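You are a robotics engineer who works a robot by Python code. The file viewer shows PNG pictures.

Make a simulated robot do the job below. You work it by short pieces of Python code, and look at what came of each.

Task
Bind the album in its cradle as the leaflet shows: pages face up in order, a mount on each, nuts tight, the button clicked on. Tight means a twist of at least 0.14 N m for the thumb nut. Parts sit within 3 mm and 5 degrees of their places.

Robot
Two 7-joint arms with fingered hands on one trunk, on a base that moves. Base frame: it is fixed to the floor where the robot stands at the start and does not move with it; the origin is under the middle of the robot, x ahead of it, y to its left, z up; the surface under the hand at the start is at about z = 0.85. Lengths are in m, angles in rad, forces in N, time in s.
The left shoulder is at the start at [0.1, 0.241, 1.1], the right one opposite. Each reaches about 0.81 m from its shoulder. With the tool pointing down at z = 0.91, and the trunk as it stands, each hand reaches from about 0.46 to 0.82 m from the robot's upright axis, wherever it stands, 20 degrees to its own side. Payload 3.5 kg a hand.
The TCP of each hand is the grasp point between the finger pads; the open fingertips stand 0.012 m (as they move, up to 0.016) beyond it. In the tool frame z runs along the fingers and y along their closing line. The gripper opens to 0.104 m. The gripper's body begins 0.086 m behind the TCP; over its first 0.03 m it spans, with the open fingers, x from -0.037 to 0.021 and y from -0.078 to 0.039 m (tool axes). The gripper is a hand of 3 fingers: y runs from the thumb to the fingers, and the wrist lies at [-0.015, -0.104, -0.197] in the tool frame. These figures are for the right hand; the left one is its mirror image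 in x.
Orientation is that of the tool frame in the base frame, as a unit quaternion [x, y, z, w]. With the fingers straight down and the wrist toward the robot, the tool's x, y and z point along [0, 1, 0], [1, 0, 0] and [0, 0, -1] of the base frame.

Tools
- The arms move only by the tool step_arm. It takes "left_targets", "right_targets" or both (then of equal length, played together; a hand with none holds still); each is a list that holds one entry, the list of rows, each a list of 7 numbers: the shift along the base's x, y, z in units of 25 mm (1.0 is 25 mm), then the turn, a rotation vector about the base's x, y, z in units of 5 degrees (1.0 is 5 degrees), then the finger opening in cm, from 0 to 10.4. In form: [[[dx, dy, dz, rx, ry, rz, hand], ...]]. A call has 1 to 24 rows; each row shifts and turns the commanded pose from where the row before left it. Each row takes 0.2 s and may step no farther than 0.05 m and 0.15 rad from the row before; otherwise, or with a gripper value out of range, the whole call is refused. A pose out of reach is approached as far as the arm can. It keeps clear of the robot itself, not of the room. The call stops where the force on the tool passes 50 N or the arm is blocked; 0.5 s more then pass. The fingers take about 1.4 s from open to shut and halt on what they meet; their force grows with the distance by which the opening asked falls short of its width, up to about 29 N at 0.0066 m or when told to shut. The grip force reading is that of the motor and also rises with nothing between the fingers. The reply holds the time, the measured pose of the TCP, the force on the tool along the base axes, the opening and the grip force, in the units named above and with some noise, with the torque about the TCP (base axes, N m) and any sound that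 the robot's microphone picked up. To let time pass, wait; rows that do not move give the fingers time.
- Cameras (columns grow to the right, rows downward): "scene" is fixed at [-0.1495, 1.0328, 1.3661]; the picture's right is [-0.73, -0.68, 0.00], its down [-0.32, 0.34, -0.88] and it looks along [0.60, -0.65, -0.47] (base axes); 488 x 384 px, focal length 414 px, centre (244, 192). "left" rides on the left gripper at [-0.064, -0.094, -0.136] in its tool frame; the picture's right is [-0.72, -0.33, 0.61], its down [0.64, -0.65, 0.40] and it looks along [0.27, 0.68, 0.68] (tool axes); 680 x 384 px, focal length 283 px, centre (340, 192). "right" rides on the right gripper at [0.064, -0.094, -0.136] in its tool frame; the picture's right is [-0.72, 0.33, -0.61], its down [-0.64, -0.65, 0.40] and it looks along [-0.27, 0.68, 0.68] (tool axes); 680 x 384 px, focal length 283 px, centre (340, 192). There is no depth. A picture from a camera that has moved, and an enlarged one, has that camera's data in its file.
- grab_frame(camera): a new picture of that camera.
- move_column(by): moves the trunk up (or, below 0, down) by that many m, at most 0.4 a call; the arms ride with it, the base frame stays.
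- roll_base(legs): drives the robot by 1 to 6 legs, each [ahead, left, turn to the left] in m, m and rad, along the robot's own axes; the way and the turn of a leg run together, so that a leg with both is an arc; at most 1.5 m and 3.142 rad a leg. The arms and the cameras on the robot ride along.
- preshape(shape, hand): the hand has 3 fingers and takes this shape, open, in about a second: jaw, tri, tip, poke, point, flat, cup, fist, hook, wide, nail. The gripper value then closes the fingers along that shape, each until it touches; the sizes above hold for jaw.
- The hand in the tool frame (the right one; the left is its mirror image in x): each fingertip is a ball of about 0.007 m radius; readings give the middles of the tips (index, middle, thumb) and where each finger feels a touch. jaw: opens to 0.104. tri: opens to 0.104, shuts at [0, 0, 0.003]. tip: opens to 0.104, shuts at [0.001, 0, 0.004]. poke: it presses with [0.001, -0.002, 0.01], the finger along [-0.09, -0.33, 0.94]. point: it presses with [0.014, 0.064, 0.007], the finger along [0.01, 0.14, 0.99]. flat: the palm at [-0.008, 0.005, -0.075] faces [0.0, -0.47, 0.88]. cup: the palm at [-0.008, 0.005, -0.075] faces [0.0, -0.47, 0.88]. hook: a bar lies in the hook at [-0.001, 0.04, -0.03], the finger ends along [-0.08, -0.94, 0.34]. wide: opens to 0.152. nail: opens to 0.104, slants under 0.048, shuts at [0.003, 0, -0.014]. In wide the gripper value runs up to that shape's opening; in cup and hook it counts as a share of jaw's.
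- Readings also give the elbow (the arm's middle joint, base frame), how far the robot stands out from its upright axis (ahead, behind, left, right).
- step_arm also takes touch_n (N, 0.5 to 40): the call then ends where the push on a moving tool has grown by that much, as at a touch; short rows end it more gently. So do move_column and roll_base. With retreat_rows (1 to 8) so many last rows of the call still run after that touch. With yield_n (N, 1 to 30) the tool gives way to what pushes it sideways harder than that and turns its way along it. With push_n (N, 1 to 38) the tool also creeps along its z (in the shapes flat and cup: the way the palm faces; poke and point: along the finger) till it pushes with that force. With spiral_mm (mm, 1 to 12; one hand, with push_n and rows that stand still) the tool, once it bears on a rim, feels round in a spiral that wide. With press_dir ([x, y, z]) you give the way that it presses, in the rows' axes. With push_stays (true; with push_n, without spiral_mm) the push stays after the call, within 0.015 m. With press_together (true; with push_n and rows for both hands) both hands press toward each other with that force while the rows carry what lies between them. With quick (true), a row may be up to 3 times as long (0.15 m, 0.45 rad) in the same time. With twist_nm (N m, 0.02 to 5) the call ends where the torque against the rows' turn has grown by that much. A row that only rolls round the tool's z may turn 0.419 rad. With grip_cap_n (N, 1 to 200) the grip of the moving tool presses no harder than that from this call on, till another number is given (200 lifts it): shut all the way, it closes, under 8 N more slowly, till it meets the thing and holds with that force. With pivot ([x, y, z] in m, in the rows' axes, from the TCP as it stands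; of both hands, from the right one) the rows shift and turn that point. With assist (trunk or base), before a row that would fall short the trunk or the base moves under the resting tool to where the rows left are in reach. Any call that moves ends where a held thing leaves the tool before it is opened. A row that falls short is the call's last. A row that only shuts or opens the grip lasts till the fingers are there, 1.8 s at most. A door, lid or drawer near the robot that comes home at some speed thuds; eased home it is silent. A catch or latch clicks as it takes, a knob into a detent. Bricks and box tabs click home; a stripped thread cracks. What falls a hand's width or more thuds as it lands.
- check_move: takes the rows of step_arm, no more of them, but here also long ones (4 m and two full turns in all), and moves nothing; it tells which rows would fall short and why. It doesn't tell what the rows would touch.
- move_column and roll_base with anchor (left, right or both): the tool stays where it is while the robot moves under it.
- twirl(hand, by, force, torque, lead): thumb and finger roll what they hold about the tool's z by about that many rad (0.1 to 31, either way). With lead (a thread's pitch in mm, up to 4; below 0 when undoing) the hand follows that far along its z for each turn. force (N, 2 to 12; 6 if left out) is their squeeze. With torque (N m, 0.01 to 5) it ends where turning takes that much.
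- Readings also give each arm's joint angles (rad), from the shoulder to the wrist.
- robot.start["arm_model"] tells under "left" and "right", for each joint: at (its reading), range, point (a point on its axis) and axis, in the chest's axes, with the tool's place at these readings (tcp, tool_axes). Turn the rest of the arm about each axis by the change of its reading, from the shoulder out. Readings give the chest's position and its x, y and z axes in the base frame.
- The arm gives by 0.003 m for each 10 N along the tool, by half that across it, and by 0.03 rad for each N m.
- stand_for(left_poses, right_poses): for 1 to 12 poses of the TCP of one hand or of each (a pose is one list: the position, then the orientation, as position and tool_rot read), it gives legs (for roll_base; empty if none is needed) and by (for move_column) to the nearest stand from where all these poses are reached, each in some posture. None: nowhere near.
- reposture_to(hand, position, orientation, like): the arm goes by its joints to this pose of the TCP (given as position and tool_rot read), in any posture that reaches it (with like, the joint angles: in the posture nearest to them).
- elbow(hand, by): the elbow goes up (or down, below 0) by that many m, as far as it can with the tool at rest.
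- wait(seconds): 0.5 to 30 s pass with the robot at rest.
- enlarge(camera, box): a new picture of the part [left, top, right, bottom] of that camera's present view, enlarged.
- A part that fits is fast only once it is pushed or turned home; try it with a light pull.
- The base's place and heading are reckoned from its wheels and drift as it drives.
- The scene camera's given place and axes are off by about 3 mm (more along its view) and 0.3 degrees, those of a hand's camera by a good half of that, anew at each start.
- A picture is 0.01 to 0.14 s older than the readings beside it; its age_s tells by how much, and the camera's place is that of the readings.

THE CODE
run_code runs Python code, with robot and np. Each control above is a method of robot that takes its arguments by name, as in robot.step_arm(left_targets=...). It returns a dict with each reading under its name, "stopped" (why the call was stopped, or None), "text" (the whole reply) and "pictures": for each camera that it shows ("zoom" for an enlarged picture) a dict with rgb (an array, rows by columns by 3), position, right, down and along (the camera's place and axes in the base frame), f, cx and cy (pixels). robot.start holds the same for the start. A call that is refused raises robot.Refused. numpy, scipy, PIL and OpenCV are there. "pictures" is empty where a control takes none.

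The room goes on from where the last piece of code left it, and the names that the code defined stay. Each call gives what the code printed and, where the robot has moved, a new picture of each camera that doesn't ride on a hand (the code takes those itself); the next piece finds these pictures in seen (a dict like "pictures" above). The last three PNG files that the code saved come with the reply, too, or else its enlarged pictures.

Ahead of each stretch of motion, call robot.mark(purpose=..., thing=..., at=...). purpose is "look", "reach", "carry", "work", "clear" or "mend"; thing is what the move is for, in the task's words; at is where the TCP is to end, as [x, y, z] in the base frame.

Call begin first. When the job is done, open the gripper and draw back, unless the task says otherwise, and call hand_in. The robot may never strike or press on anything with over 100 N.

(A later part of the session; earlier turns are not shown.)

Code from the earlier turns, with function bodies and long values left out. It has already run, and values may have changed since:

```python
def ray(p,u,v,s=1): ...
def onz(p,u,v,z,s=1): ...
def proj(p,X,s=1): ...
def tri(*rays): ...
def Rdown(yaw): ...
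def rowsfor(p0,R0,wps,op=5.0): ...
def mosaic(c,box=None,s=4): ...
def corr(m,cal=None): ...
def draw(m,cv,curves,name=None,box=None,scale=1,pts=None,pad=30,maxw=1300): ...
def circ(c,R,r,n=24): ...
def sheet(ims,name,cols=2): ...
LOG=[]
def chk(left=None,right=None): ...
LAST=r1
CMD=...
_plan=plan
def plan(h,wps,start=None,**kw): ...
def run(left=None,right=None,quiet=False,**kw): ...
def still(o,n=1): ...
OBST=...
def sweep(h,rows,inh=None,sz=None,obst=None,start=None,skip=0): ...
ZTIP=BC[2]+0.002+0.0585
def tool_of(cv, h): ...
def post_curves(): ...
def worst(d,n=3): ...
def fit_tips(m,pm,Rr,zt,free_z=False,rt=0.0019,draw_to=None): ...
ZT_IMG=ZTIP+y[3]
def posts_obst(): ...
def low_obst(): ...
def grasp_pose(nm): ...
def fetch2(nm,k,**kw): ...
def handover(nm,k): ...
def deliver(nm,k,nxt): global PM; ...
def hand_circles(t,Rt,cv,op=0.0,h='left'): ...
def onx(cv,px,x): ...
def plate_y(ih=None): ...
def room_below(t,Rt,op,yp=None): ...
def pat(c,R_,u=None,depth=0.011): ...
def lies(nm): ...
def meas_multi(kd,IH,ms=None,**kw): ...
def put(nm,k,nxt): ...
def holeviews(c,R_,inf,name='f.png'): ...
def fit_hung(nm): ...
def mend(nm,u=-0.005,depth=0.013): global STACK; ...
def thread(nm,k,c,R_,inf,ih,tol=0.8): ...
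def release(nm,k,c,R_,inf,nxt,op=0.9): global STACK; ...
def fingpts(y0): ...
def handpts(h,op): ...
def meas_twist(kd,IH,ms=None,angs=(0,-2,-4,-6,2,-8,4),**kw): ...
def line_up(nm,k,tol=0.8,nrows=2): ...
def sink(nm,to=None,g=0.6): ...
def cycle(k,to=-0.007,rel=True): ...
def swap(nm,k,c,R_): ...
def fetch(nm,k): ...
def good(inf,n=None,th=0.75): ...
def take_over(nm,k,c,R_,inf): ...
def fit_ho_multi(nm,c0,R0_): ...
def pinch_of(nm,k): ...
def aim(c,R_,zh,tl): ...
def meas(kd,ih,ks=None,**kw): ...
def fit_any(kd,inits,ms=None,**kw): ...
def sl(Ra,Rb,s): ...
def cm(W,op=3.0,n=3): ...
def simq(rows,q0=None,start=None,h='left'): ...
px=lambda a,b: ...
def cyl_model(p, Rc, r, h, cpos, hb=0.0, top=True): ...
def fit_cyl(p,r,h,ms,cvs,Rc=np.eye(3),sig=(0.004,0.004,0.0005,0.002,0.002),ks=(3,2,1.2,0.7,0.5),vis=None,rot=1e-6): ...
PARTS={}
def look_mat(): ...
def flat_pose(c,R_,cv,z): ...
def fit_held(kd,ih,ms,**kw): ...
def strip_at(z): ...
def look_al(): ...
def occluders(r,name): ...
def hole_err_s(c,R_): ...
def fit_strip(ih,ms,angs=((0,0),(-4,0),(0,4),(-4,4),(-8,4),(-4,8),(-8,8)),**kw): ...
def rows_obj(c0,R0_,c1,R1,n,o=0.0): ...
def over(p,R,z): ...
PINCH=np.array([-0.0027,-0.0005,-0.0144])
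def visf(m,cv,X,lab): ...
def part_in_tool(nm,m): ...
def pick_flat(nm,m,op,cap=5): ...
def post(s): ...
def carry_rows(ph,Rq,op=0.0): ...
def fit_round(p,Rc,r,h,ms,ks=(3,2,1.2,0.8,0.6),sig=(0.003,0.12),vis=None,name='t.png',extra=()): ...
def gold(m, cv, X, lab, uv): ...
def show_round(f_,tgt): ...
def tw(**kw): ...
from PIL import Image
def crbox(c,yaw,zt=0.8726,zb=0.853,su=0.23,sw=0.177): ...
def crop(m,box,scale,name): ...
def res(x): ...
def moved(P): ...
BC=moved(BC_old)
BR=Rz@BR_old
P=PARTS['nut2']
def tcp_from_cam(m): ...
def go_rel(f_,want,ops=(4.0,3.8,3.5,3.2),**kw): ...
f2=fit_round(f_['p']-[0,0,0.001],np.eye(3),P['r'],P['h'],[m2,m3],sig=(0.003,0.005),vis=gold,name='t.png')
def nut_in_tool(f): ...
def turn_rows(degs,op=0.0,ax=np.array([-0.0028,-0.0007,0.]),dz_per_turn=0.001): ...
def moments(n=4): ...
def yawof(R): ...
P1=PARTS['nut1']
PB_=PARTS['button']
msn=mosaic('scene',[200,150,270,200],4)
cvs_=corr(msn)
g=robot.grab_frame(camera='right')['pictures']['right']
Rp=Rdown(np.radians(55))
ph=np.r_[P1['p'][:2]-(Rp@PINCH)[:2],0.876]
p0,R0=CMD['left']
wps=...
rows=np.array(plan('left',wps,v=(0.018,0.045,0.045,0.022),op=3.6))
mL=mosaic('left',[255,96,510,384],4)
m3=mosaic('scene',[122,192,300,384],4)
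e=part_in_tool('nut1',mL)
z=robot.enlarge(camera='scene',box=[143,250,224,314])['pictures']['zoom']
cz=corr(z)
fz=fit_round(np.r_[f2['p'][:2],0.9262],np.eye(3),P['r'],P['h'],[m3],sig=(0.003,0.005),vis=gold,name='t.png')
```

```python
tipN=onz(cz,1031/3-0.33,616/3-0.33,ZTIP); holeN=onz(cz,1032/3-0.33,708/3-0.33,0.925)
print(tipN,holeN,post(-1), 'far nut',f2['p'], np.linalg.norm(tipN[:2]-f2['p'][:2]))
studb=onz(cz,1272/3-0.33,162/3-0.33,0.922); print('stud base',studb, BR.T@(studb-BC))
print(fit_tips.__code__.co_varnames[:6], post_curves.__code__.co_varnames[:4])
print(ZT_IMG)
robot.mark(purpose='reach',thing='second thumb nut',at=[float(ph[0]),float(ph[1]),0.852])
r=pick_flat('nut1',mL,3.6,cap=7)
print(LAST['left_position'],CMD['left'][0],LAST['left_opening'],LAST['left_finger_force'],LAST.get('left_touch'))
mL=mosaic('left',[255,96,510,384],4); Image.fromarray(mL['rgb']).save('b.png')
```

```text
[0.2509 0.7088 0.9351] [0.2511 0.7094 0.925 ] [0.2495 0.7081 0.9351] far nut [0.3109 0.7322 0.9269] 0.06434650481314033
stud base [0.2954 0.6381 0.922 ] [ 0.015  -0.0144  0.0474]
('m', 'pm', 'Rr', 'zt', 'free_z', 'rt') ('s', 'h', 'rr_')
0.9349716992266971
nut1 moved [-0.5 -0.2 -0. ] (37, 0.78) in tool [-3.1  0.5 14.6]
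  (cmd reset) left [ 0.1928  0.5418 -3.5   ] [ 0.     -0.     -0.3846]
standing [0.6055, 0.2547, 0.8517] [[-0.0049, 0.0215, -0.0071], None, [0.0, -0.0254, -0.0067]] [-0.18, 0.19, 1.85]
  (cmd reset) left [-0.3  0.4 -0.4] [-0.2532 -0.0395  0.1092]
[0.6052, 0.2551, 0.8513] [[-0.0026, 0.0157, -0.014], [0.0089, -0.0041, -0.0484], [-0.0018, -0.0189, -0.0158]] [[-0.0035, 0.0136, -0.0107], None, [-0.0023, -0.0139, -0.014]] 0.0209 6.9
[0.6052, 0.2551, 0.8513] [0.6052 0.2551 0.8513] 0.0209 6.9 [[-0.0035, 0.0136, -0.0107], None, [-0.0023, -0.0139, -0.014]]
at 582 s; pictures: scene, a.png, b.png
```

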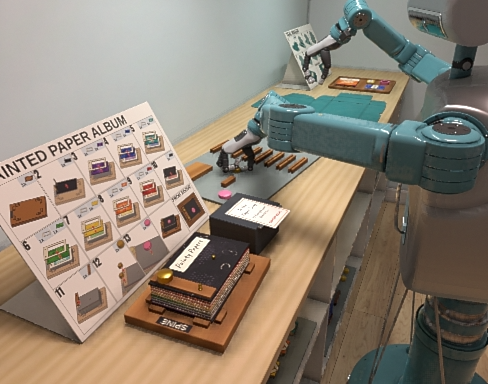

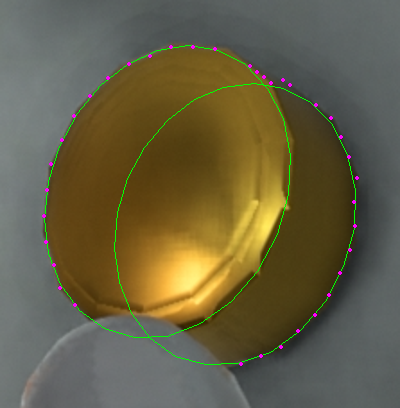

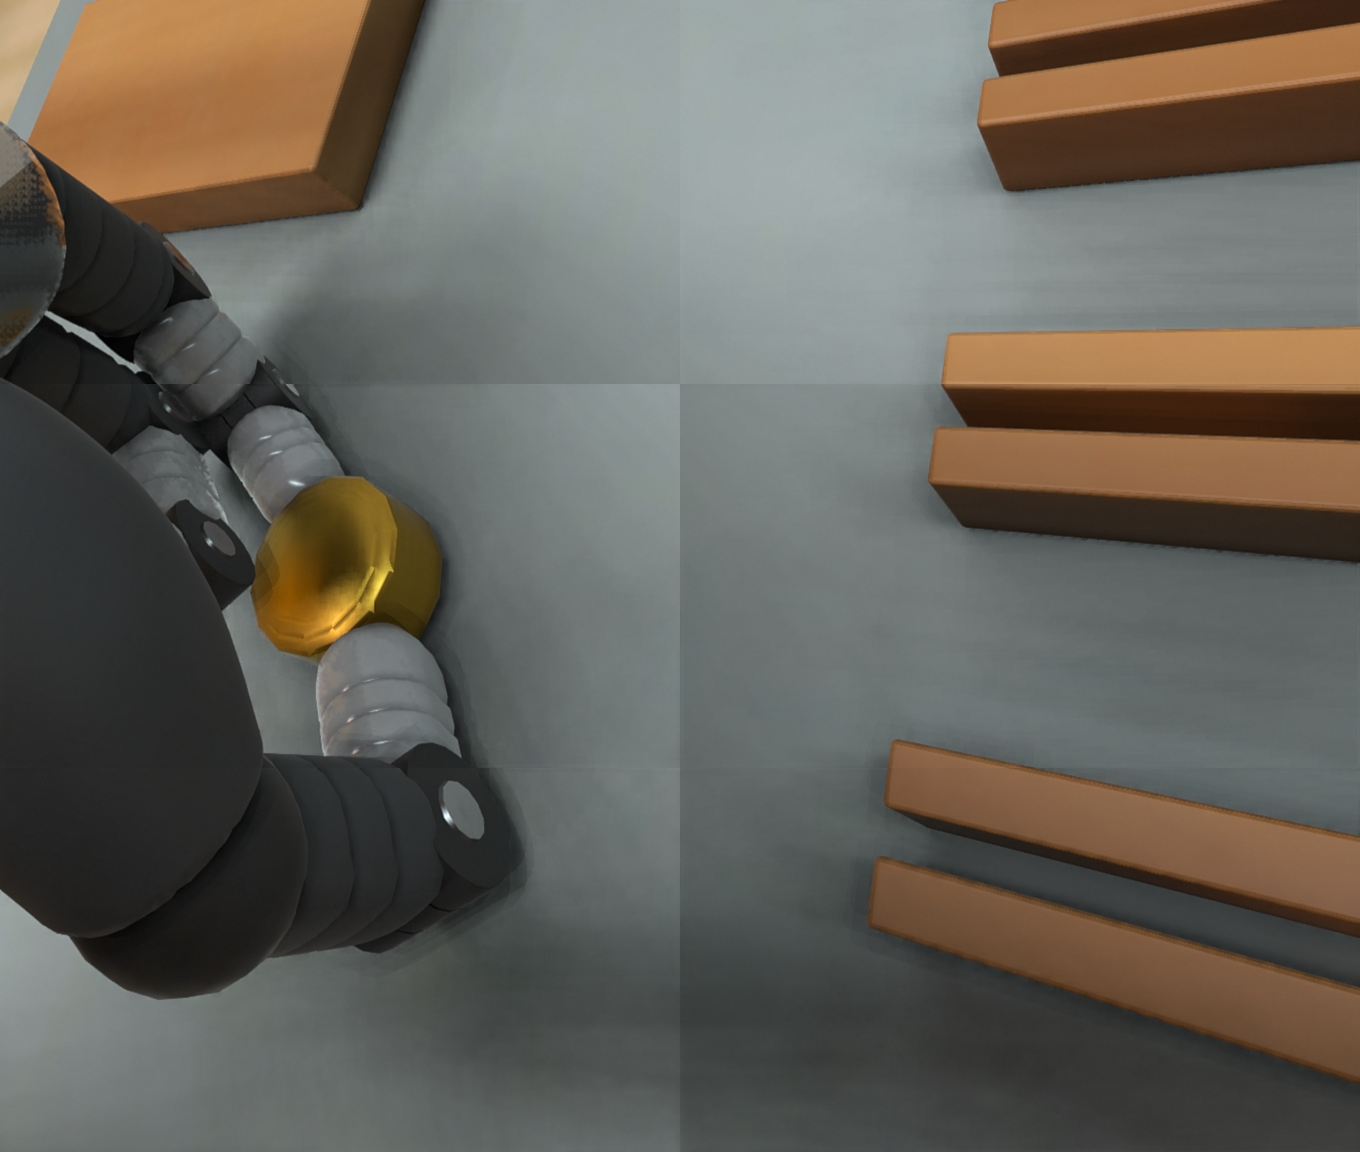

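```python
pn=np.array([0.2510,0.7090]); pf=np.array([0.3108,0.7319]); a_=np.arctan2(*(pf-pn)[::-1]); print(np.degrees(a_))
BR=np.array([[np.sin(a_),np.cos(a_),0],[-np.cos(a_),np.sin(a_),0],[0,0,1.]]); PM=np.r_[pn+0.032*BR[:2,1],0.8746]; BC=PM+0.067*BR[:,0]
print(post(-1),post(1))
P=PARTS['nut1']
fh=fit_round(P['p'],np.eye(3),P['r'],P['h'],[mL],sig=(0.003,0.03),vis=gold,name='t.png'); print(nut_in_tool(fh)*1000, fh['inl'], fh['R'][:,2])
NB=np.array([-0.003,-0.001,-0.008])
for yw in (75,85):
    Rq=Rdown(np.radians(yw)); ph=post(-1)+[0,0,0.007]-Rq@NB-np.array([-0.0006,0.0021,-0.0007])
    rows=carry_rows(ph,Rq)
    rows=np.array(rows); print(len(rows),ph)
    long=[list(np.r_[rows[:,:6].sum(0),0]) ]
    q=simq(rows.tolist()); print(np.round(q[-1],2) if not isinstance(q,dict) else q)
    ex=np.vstack([rows,[[0,0,-0.6,0,0,0,0]],[[0,0,0,0,0,-1,0]]*12])
    q=simq(ex.tolist()); print(np.round(np.array(q)[-13::2],2))
```

```text
20.953998904533947
[0.251  0.709  0.9351] [0.3108 0.7319 0.9351]
[-3.1107 -0.9235 -8.8648] 0.96 [0.0086 0.0004 1.    ]
(24, 'every row is in reach') [('box', (0.041, 9)), ('leaflet', (0.067, 8))]
24 [0.249  0.7086 0.9348]
Traceback (most recent call last):
  File "code200", line 13, in <module>
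    q=simq(rows.tolist()); print(np.round(q[-1],2) if not isinstance(q,dict) else q)
                                 ~~~~~~~~^^^^^^^^^
ValueError: setting an array element with a sequence. The requested array has an inhomogeneous shape after 1 dimensions. The detected shape was (2,) + inhomogeneous part.
at 582 s; pictures: scene, t.png
```

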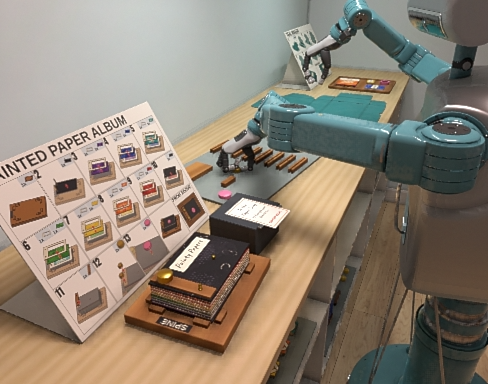

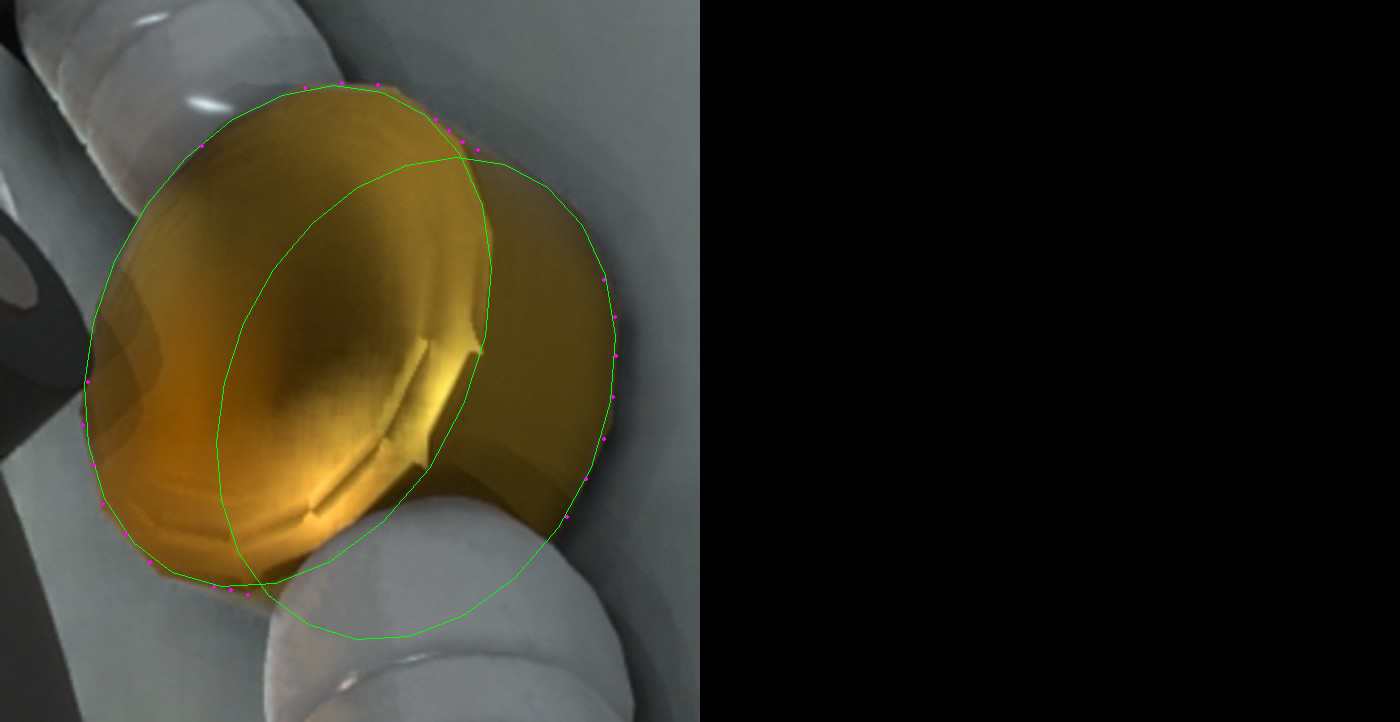

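```python
NB=np.array([-0.0031,-0.0009,-0.0086])
for yw in (80,90):
    Rq=Rdown(np.radians(yw)); ph=post(-1)+[0,0,0.007]-Rq@NB-np.array([-0.0006,0.0021,-0.0007])
    rows=np.array(carry_rows(ph,Rq)); print(len(rows),ph)
    ex=np.vstack([rows,[[0,0,-0.6,0,0,0,0]],[[0,0,0,0,0,-1,0]]*12])
    q=simq(ex.tolist()); 
    for x in q[-13::4]: print(np.round(x[0],2) if np.ndim(x[0]) else x[0], x[1:])
    sm=np.r_[rows[:,:6].sum(0),0]
    print(chk(left=[list(rows[:12,:6].sum(0))+[0],list(rows[12:,:6].sum(0))+[0],[0,0,-0.6,0,0,0,0]]+[[0,0,0,0,0,-1,0]]*12))
print(rows.round(2))
```

```text
(24, 'every row is in reach') [('box', (0.041, 9)), ('leaflet', (0.068, 8))]
24 [0.2487 0.7083 0.9342]
[ 0.41  2.08 -0.46  2.25 -2.    1.2  -1.25] (np.float64(4.582438106306722e-16),)
[ 0.75  2.05 -0.76  2.26 -2.06  1.02 -1.65] (np.float64(3.7651476059605e-16),)
[ 0.82  2.12 -0.9   2.21 -1.93  0.7  -2.1 ] (np.float64(3.6279446213685963e-16),)
[ 1.1   2.06 -1.09  2.1  -1.57  0.67 -2.83] (np.float64(9.63044826007805e-16),)
(15, 'every row is in reach')
(24, 'every row is in reach') [('box', (0.041, 9)), ('leaflet', (0.069, 8))]
24 [0.2485 0.7078 0.9342]
[ 0.26  2.11 -0.33  2.22 -1.92  1.28 -1.08] (np.float64(4.505809305860128e-16),)
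[ 0.59  2.05 -0.61  2.27 -2.05  1.12 -1.44] (np.float64(2.5459841892545423e-16),)
[ 0.85  2.07 -0.86  2.25 -2.02  0.88 -1.87] (np.float64(3.495494562082756e-16),)
[ 0.74  2.18 -0.9   2.17 -1.74  0.5  -2.4 ] (np.float64(4.081778443420361e-16),)
(15, 'every row is in reach')
[[ 0.    0.    0.32  0.    0.    0.    0.  ]
 [ 0.    0.    0.32  0.    0.    0.    0.  ]
 [-0.08  0.25  0.62  0.    0.    0.    0.  ]
 [-0.14  0.42  1.02  0.    0.    0.    0.  ]
 [-0.42  0.65  0.83  0.    0.    0.2   0.  ]
 [-0.63  0.79  0.53  0.    0.    0.37  0.  ]
 [-0.89  1.02  0.42  0.    0.    0.55  0.  ]
 [-1.13  1.25  0.33  0.    0.    0.71  0.  ]
 [-1.13  1.25  0.31  0.    0.    0.72  0.  ]
 [-1.13  1.25  0.29  0.    0.    0.71  0.  ]
 [-1.12  1.28  0.23  0.    0.    0.66  0.  ]
 [-1.1   1.29  0.15  0.    0.    0.61  0.  ]
 [-0.98  1.18  0.06  0.    0.    0.5   0.  ]
 [-0.95  1.19 -0.02  0.    0.    0.44  0.  ]
 [-0.93  1.2  -0.11  0.    0.    0.38  0.  ]
 [-0.91  1.21 -0.17  0.    0.    0.34  0.  ]
 [-0.87  1.15 -0.16  0.    0.    0.32  0.  ]
 [-0.61  0.82 -0.16  0.    0.    0.22  0.  ]
 [-0.36  0.5  -0.15  0.    0.    0.13  0.  ]
 [-0.31  0.44 -0.18  0.    0.    0.1   0.  ]
 [-0.27  0.41 -0.28  0.    0.    0.08  0.  ]
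 [-0.16  0.3  -0.46  0.    0.    0.01  0.  ]
 [-0.12  0.24 -0.43  0.    0.    0.    0.  ]
 [ 0.    0.    0.    0.    0.    0.    0.  ]]
at 582 s; pictures: scene
```

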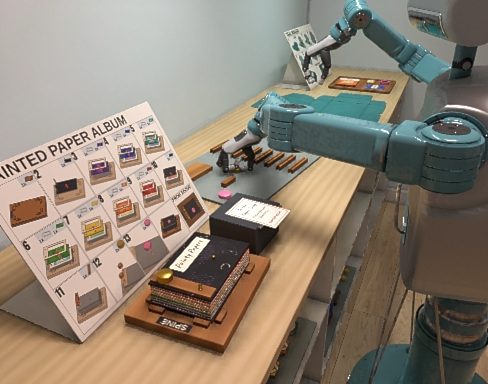

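```python
Rq=Rdown(np.radians(85)); ph=post(-1)+[0,0,0.007]-Rq@NB-np.array([-0.0006,0.0021,-0.0007])
rows=carry_rows(ph,Rq)
robot.mark(purpose='carry',thing='second thumb nut',at=[float(v) for v in ph-[0,0,0.012]])
r=run(left=rows)
print(LAST['left_fingertips'],LAST.get('left_touch'))
ms=[mosaic('left',[255,96,510,384],4),mosaic('scene',[122,192,300,384],4)]
Image.fromarray(ms[0]['rgb']).save('a.png'); Image.fromarray(ms[1]['rgb']).save('b.png')
tp,Rt=tool_of(corr(ms[0]),'left')
f_=fit_round(tp+Rt@NB,np.eye(3),P['r'],P['h'],ms,sig=(0.003,0.08),vis=gold,name='t.png')
show_round(f_,post(-1))
```

```text
(24, 'every row is in reach') [('box', (0.041, 9)), ('leaflet', (0.069, 8))]
  err left [ 0.3  0.  -0.9] [ 0.    0.11 -0.27]
t=587.1 stopped=None
 left p=[0.2489, 0.7081, 0.9333] F=[-0.3, -0.1, -0.6] M=[0.02, 0.02, 0.02] op=0.0185 gf=6.5 q=[2.46, 1.7, -2.09, 2.23, -2.2, 1.84, -1.5]
   left_touch=[[-0.0035, 0.0119, -0.0141], None, [-0.002, -0.0127, -0.0148]]
   left joints allow a turn about the tool's z of=[1.222, -4.887] 
 left joints allow a turn about the tool's z of: [1.222, -4.887]
[[-0.0026, 0.0157, -0.014], [0.0086, -0.0031, -0.0594], [-0.0018, -0.0184, -0.0148]] [[-0.0035, 0.0119, -0.0141], None, [-0.002, -0.0127, -0.0148]]
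[37, 17] 0.98 off target (u,w,z) [2.4 0.8 5.8] axis in tool [-0.5  1.6] axis (u,w) [-1.1  1.1] in tool [-3.2 -0.1 -8.4] tool-cmd [ 0.8 -0.5 -1.7] sd [ 0.5  0.5  0.6 23.3 23. ]
at 587 s; pictures: scene, a.png, b.png, t.png
```

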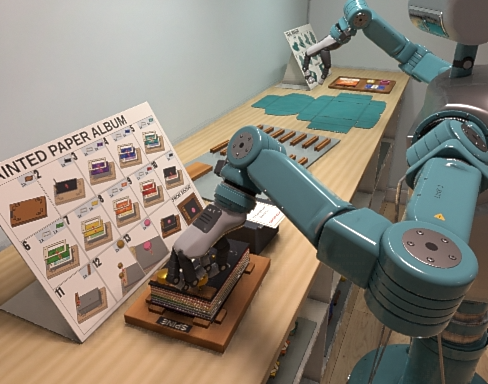

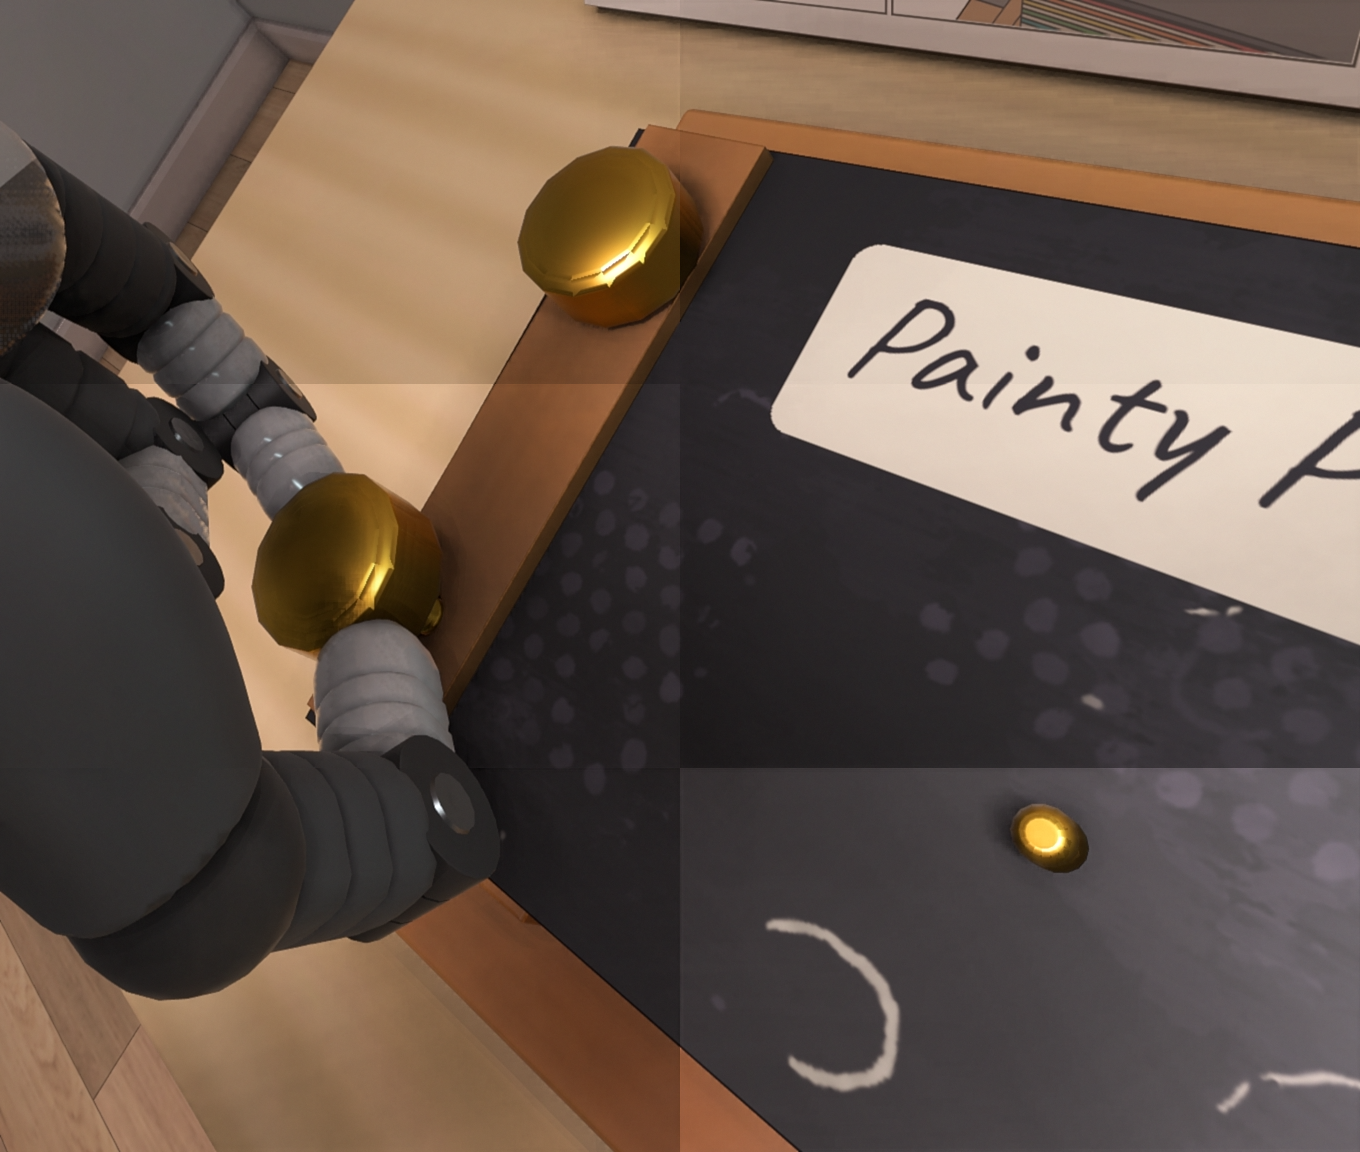

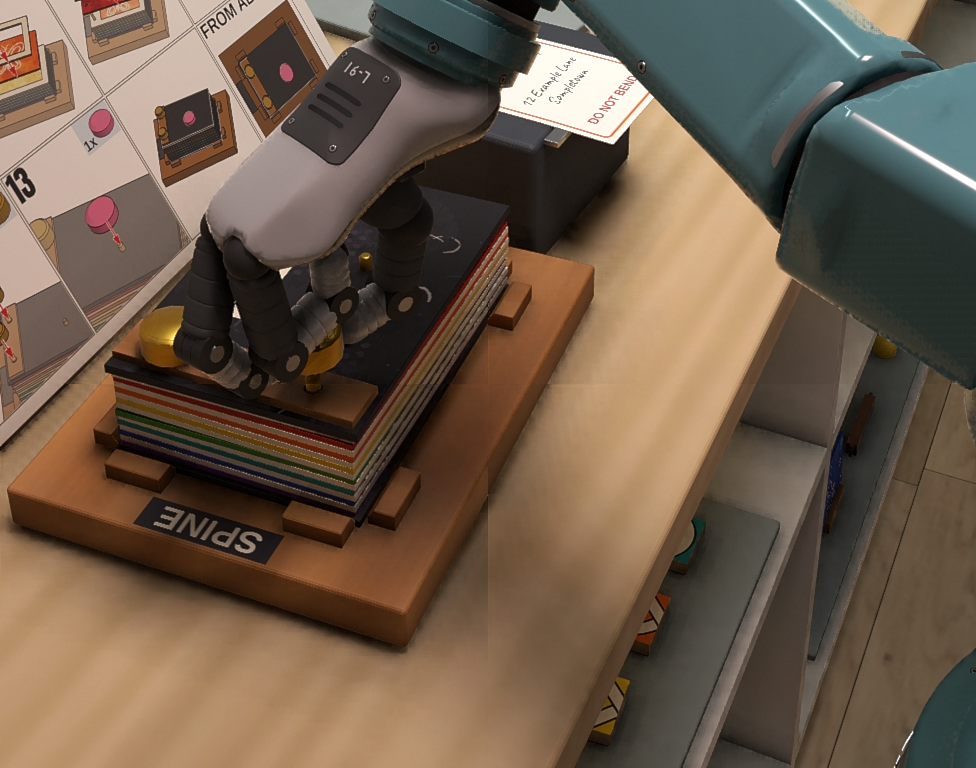

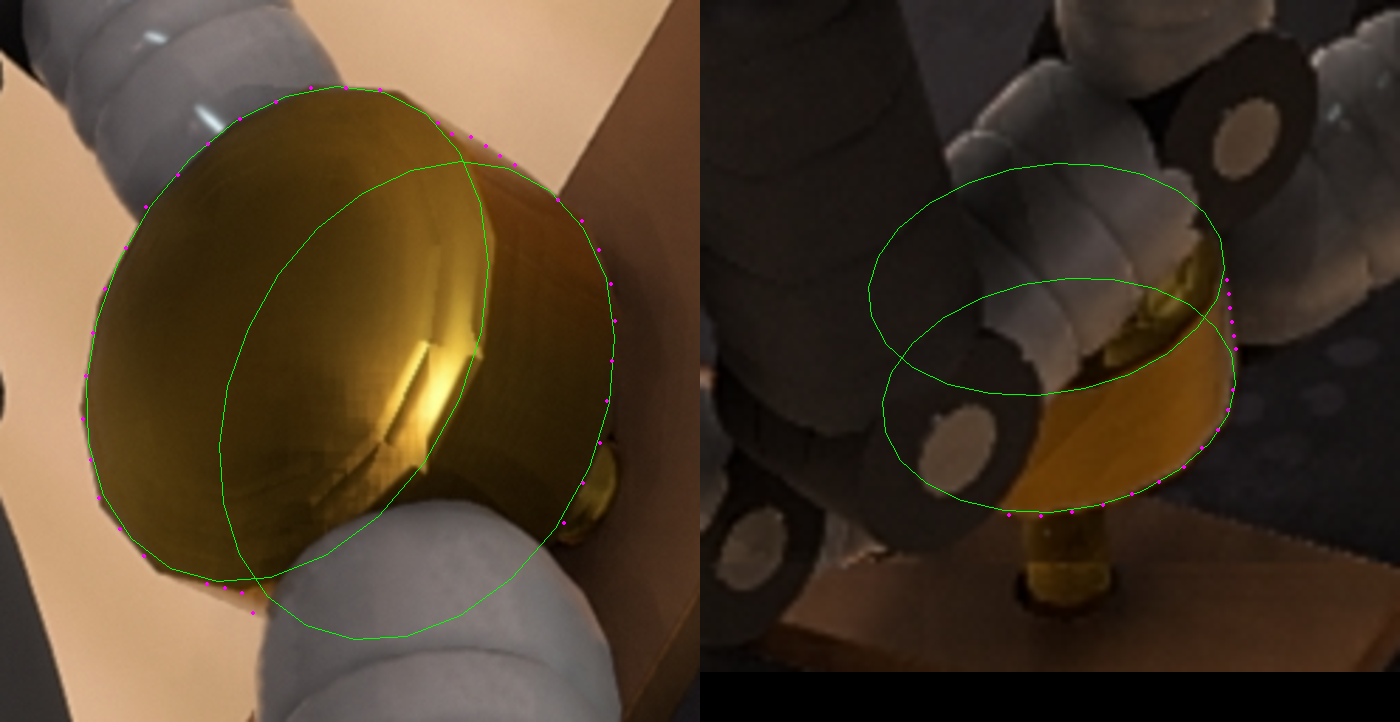

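```python
cvl=f_['cvs'][0]; I3=np.eye(3)
pb=np.r_[post(-1)[:2],0.925]; pfn=np.r_[post(1)[:2],0.9266]
cs=[circ(pb,I3,0.003),circ(pb,I3,0.0037),circ(pb+[0,0,0.003],I3,0.003)]
draw(ms[0],cvl,cs,name='a.png',scale=8,pad=40)
draw(ms[0],cvl,[circ(pfn,I3,P['r']),circ(pfn+[0,0,P['h']],I3,P['r'])],name='b.png',scale=4,pad=40)
ff=fit_round(pfn,I3,P['r'],P['h'],[ms[0],m3],sig=(0.003,0.005),vis=gold,name='t2.png'); print(ff['p'],ff['inl'],ff['cvs'][0]['position']-cvl['position'])
# stud
rl=ray(cvl,1043,833); rs=ray(cz,1270/3-0.33,104/3-0.33); st=tri(rl,rs); print('stud top',st)
STUD_L=ms[0]; STUD_CV=cvl
```

```text
[0.3117 0.7309 0.9262] 0.91 [-0.      0.0009 -0.0004]
stud top (array([0.297 , 0.6363, 0.9271]), [0.0001991313526161091, 0.00019913135261602247])
at 587 s; pictures: a.png, b.png, t2.png
```

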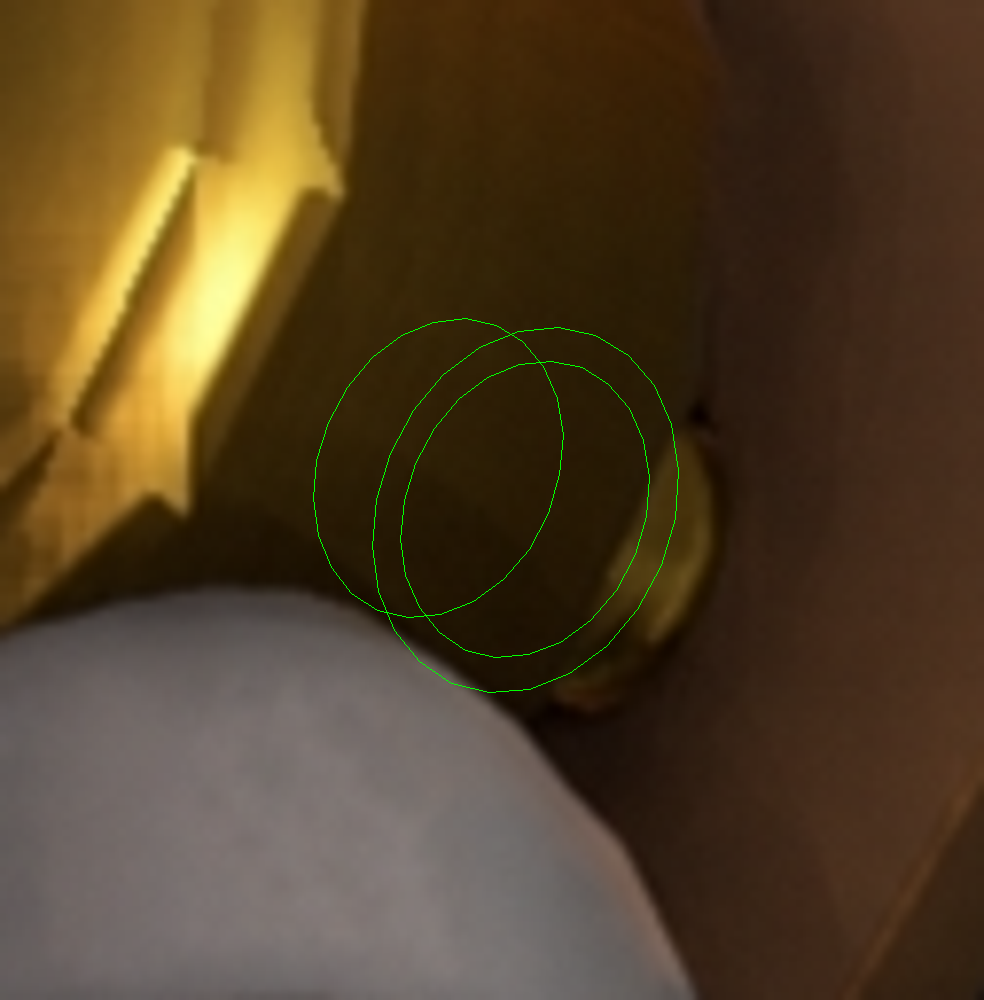

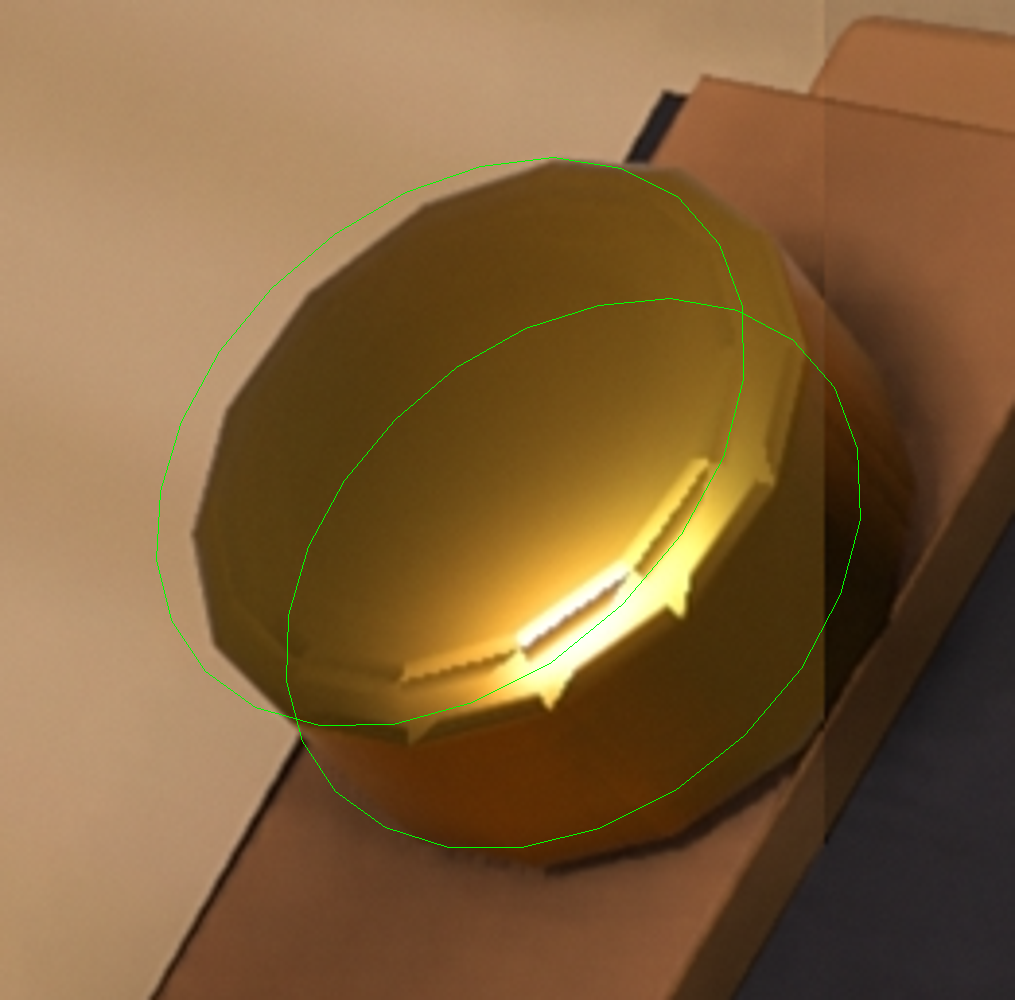

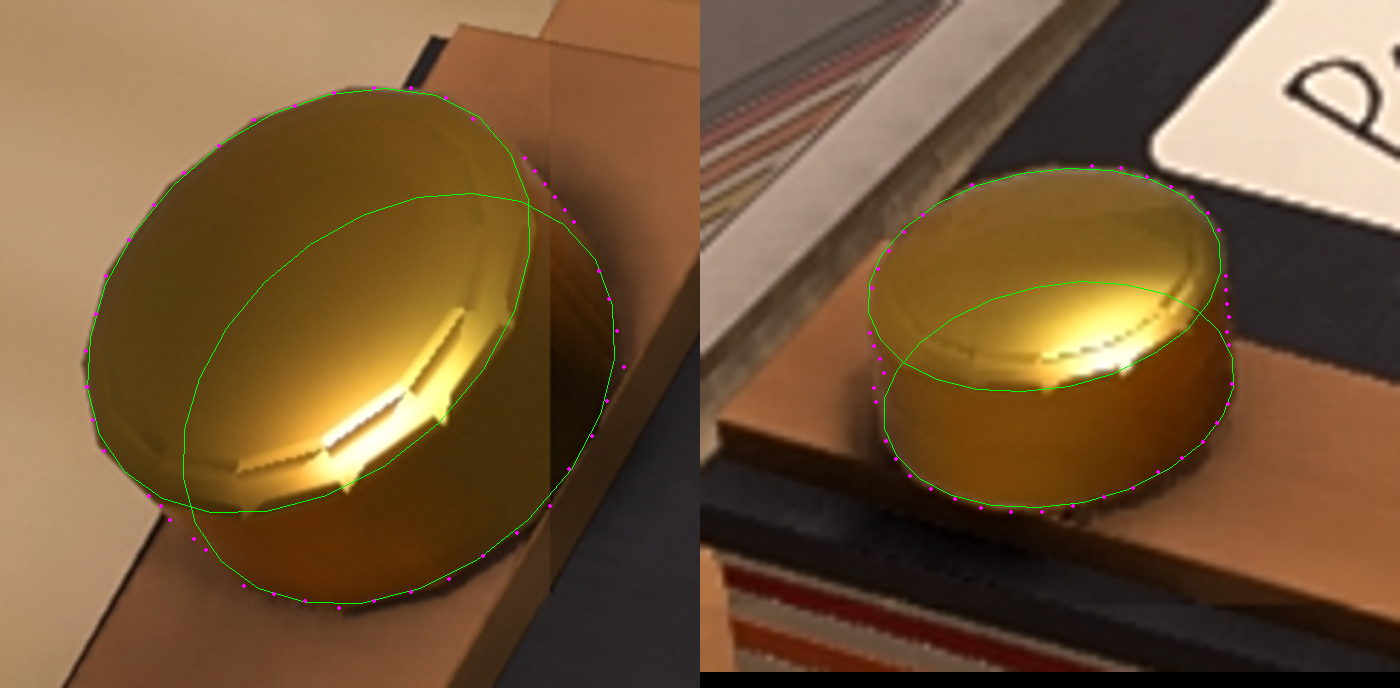

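```python
uv=proj(cvl,pb)[0]+[5.6,3.5]
h3=tri(ray(cvl,*uv),ray(cz,1032/3-0.33,708/3-0.33)); print('hole',h3)
print('tip from hole z', onz(cz,1031/3-0.33,616/3-0.33,h3[0][2]+0.0102))
fc=fit_cyl(pfn,P['r'],P['h'],[ms[0],m3],[cvl,corr(m3)],sig=(0.004,0.004,0.004,1e-5,1e-5),vis=gold); print(fc['p'],fc['inl'])
fc2=fit_cyl(f_['p'],P['r'],P['h'],ms,[cvl,corr(ms[1])],sig=(0.004,0.004,0.004,1e-5,1e-5),vis=gold); print('held',fc2['p'],fc2['inl'],f_['p'])
print('near from far', fc['p']-0.064*BR[:,1])
# scene-camera relative offset, across the ray
cs_=corr(ms[1]); 
draw(ms[1],cs_,[circ(pb,I3,0.003),circ(pb+[0,0,0.006],I3,0.003),circ(f_['p'],I3,P['r']),circ(np.r_[f_['p'][:2],0.925],I3,0.003)],name='a.png',scale=10,pad=15)
```

```text
hole (array([0.2514, 0.7086, 0.9242]), [0.00035705425924771904, 0.0003570542592476105])
tip from hole z [0.2515 0.7083 0.9344]
Traceback (most recent call last):
  File "code204", line 5, in <module>
    fc=fit_cyl(pfn,P['r'],P['h'],[ms[0],m3],[cvl,corr(m3)],sig=(0.004,0.004,0.004,1e-5,1e-5),vis=gold); print(fc['p'],fc['inl'])
  File "code155", line 21, in fit_cyl
    if vis: ok&=vis(m,cv,X,lab)
                ~~~^^^^^^^^^^^^
TypeError: gold() missing 1 required positional argument: 'uv'
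at 587 s; pictures: none, as the robot has not moved
```

```python
gv=lambda m,cv,X,lab: gold(m,cv,X,lab,proj(cv,X))
fc=fit_cyl(pfn,P['r'],P['h'],[ms[0],m3],[cvl,corr(m3)],sig=(0.004,0.004,0.004,1e-5,1e-5),vis=gv); print(fc['p'],fc['inl'])
fc2=fit_cyl(f_['p'],P['r'],P['h'],ms,[cvl,corr(ms[1])],sig=(0.004,0.004,0.004,1e-5,1e-5),vis=gv); print('held',fc2['p'],fc2['inl'],f_['p'])
print('near from far', fc['p']-0.064*BR[:,1])
cs_=corr(ms[1]); 
draw(ms[1],cs_,[circ(pb,I3,0.003),circ(pb+[0,0,0.006],I3,0.003),circ(f_['p'],I3,P['r']),circ(np.r_[f_['p'][:2],0.925],I3,0.003)],name='a.png',scale=10,pad=15)
```

```text
[0.3118 0.7306 0.9259] (89, 0.81)
held [0.2527 0.7072 0.9408] (54, 0.72) [0.2526 0.7071 0.9409]
near from far [0.252  0.7077 0.9259]
at 587 s; pictures: a.png
```

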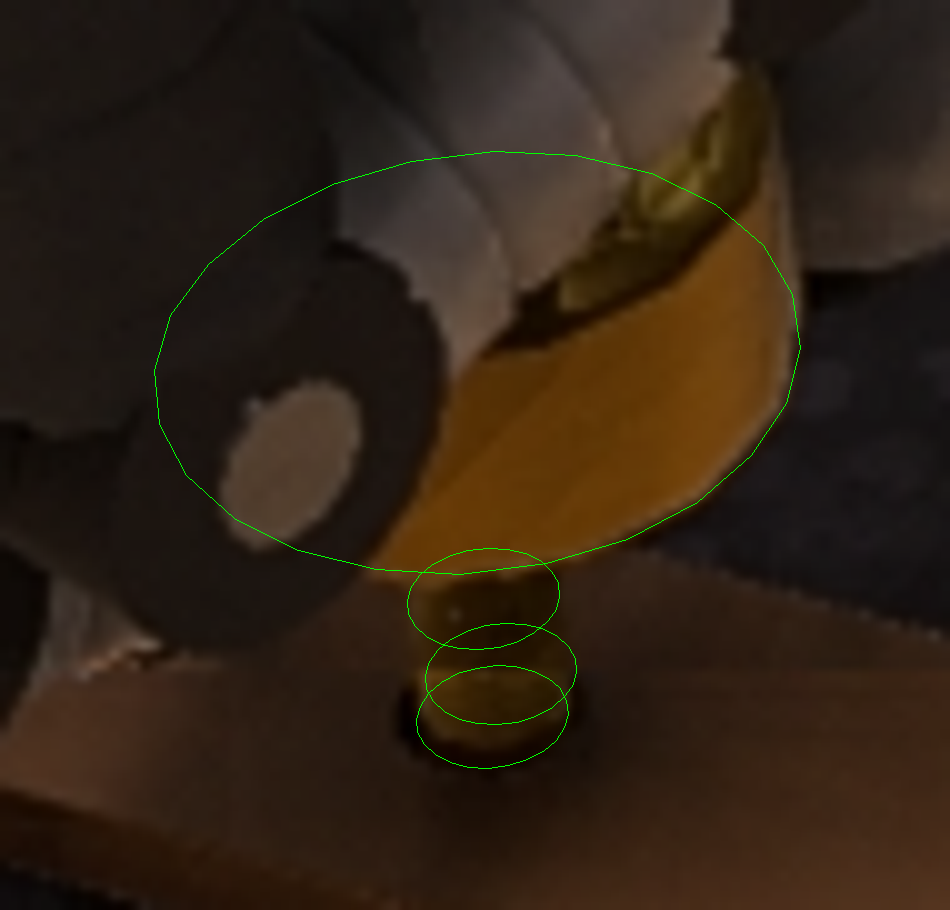

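```python
p0,R0=CMD['left']; d=np.array([-0.0010,0.0010,0])
wps=[(p0+d+[0,0,-0.002],R0),(p0+d+[0,0,-0.004],R0)]+[(p0+d+[0,0,-0.004-0.002*k],R0) for k in range(1,6)]
rows=rowsfor(p0,R0,wps,op=0.0)
z0=LAST['left_position'][2]
r=run(left=rows,touch_n=2.5)
print('down',(z0-LAST['left_position'][2])*1000, LAST['left_fingertips'],LAST.get('left_touch'))
ms=[mosaic('left',[255,96,510,384],4),mosaic('scene',[122,192,300,384],4)]
Image.fromarray(ms[1]['rgb']).save('b.png')
tp,Rt=tool_of(corr(ms[0]),'left')
f_=fit_round(tp+Rt@NB,np.eye(3),P['r'],P['h'],ms,sig=(0.003,0.08),vis=gold,name='t.png')
show_round(f_,np.array([0.2517,0.7080,0.9344])); print(f_['p'])
```

```text
(cmd reset) left [ 0.4098 -0.7668  1.515 ] [ 0.1145 -0.005  -0.3872]
t=589.2 stopped=stopped in row 7 (left hand): the force on the tool changed by as much as was asked; the commanded pose now lies on the row's line, as far along as the tool got
 left p=[0.248, 0.7083, 0.9217] F=[0.0, -0.2, 0.2] M=[0.01, 0.0, 0.01] op=0.0189 gf=6.8 q=[2.43, 1.71, -2.1, 2.24, -2.23, 1.8, -1.49]
   left_touch=[[-0.002, 0.0108, -0.012], None, [-0.0019, -0.0135, -0.0152]]
   left joints allow a turn about the tool's z of=[1.047, -4.887] 
 left joints allow a turn about the tool's z of: [1.047, -4.887]
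stopped in row 7 (left hand): the force on the tool changed by as much as was asked; the commanded pose now lies on the row's line, as far along as the tool got
down 11.600000000000055 [[-0.0026, 0.0157, -0.014], [0.0086, -0.0031, -0.0594], [-0.0018, -0.0184, -0.0148]] [[-0.002, 0.0108, -0.012], None, [-0.0019, -0.0135, -0.0152]]
[37, 18] 0.93 off target (u,w,z) [-0.2 -0.3 -4.3] axis in tool [-0.3 -0.2] axis (u,w) [0.4 0.2] in tool [-3.4 -0.7 -8.9] tool-cmd [ 0.   0.8 -0.5] sd [ 0.5  0.5  0.6 24.2 23.6]
[0.2513 0.7081 0.9301]
at 589 s; pictures: scene, b.png, t.png
```

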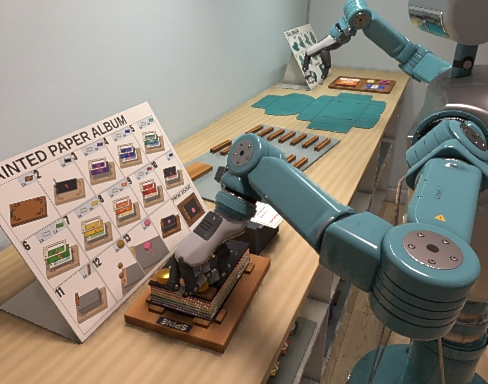

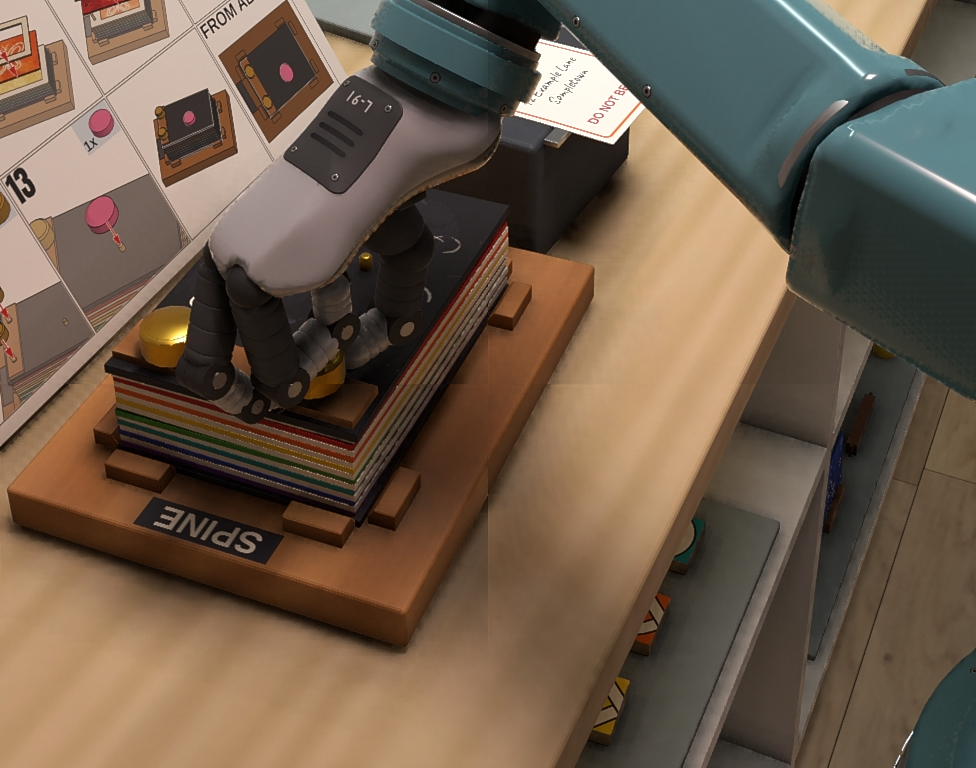

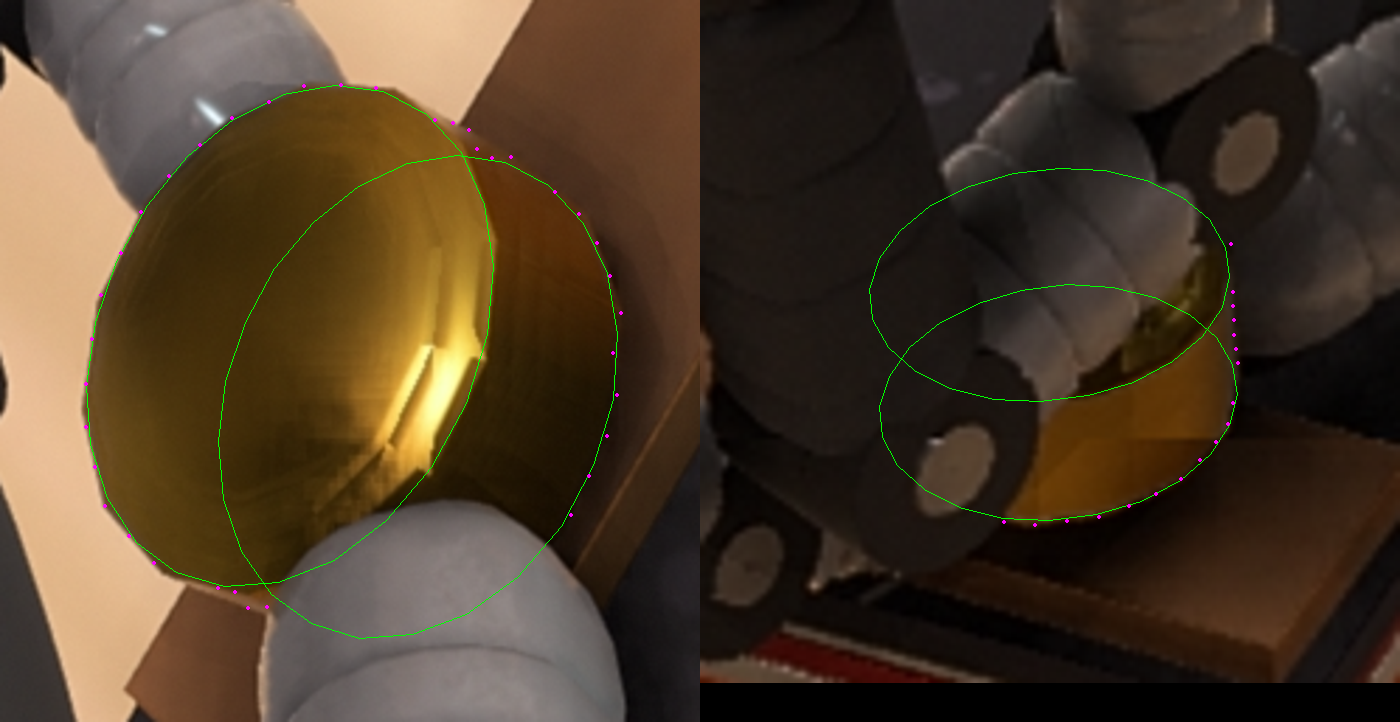

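```python
def two_nuts(ms,guess):
    cvs=[corr(m) for m in ms]
    a=fit_cyl(guess,P['r'],P['h'],ms,cvs,sig=(0.004,0.004,0.004,1e-5,1e-5),vis=gv)
    b=fit_cyl(np.r_[guess[:2]+0.064*BR[:2,1],0.9262],P['r'],P['h'],ms,cvs,sig=(0.004,0.004,0.004,1e-5,1e-5),vis=gv)
    tp,Rt=tool_of(cvs[0],'left')
    print('near',a['p'],a['inl'],'far',b['p'],b['inl'],'diff',(BR.T@(b['p']-a['p'])*1000).round(2),'in tool',(Rt.T@(a['p']-tp)*1000).round(1))
    sheet(a['ims']+b['ims'],'t.png') if sheet.__code__.co_argcount<=2 else sheet(a['ims']+b['ims'],name='t.png')
    return a,b,Rt.T@(a['p']-tp)
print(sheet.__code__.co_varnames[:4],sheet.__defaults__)
try:
    a,b,e=two_nuts(ms,f_['p'])
except Exception as ex: print('ERR',ex)
robot.mark(purpose='work',thing='second thumb nut',at=[float(v) for v in CMD['left'][0]-[0,0,0.003]])
r=tw(by=14.0,force=6,lead=0.8)
ms=[mosaic('left',[255,96,510,384],4),mosaic('scene',[122,192,300,384],4)]
Image.fromarray(ms[0]['rgb']).save('a.png'); Image.fromarray(ms[1]['rgb']).save('b.png')
a,b,e=two_nuts(ms,f_['p']-[0,0,0.002])
```

```text
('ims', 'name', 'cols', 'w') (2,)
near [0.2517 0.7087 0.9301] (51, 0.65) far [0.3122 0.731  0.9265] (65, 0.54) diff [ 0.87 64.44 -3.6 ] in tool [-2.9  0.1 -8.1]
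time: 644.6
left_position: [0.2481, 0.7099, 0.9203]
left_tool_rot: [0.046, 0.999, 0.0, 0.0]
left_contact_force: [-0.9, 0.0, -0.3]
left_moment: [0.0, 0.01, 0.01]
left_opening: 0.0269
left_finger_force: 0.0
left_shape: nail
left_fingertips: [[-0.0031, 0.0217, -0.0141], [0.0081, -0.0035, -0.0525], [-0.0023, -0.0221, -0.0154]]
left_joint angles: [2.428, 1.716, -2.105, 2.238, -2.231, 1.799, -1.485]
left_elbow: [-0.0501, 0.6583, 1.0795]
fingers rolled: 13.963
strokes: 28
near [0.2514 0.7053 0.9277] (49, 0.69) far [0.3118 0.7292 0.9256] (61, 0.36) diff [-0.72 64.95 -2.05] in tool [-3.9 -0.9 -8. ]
at 645 s; pictures: scene, a.png, b.png, t.png
```

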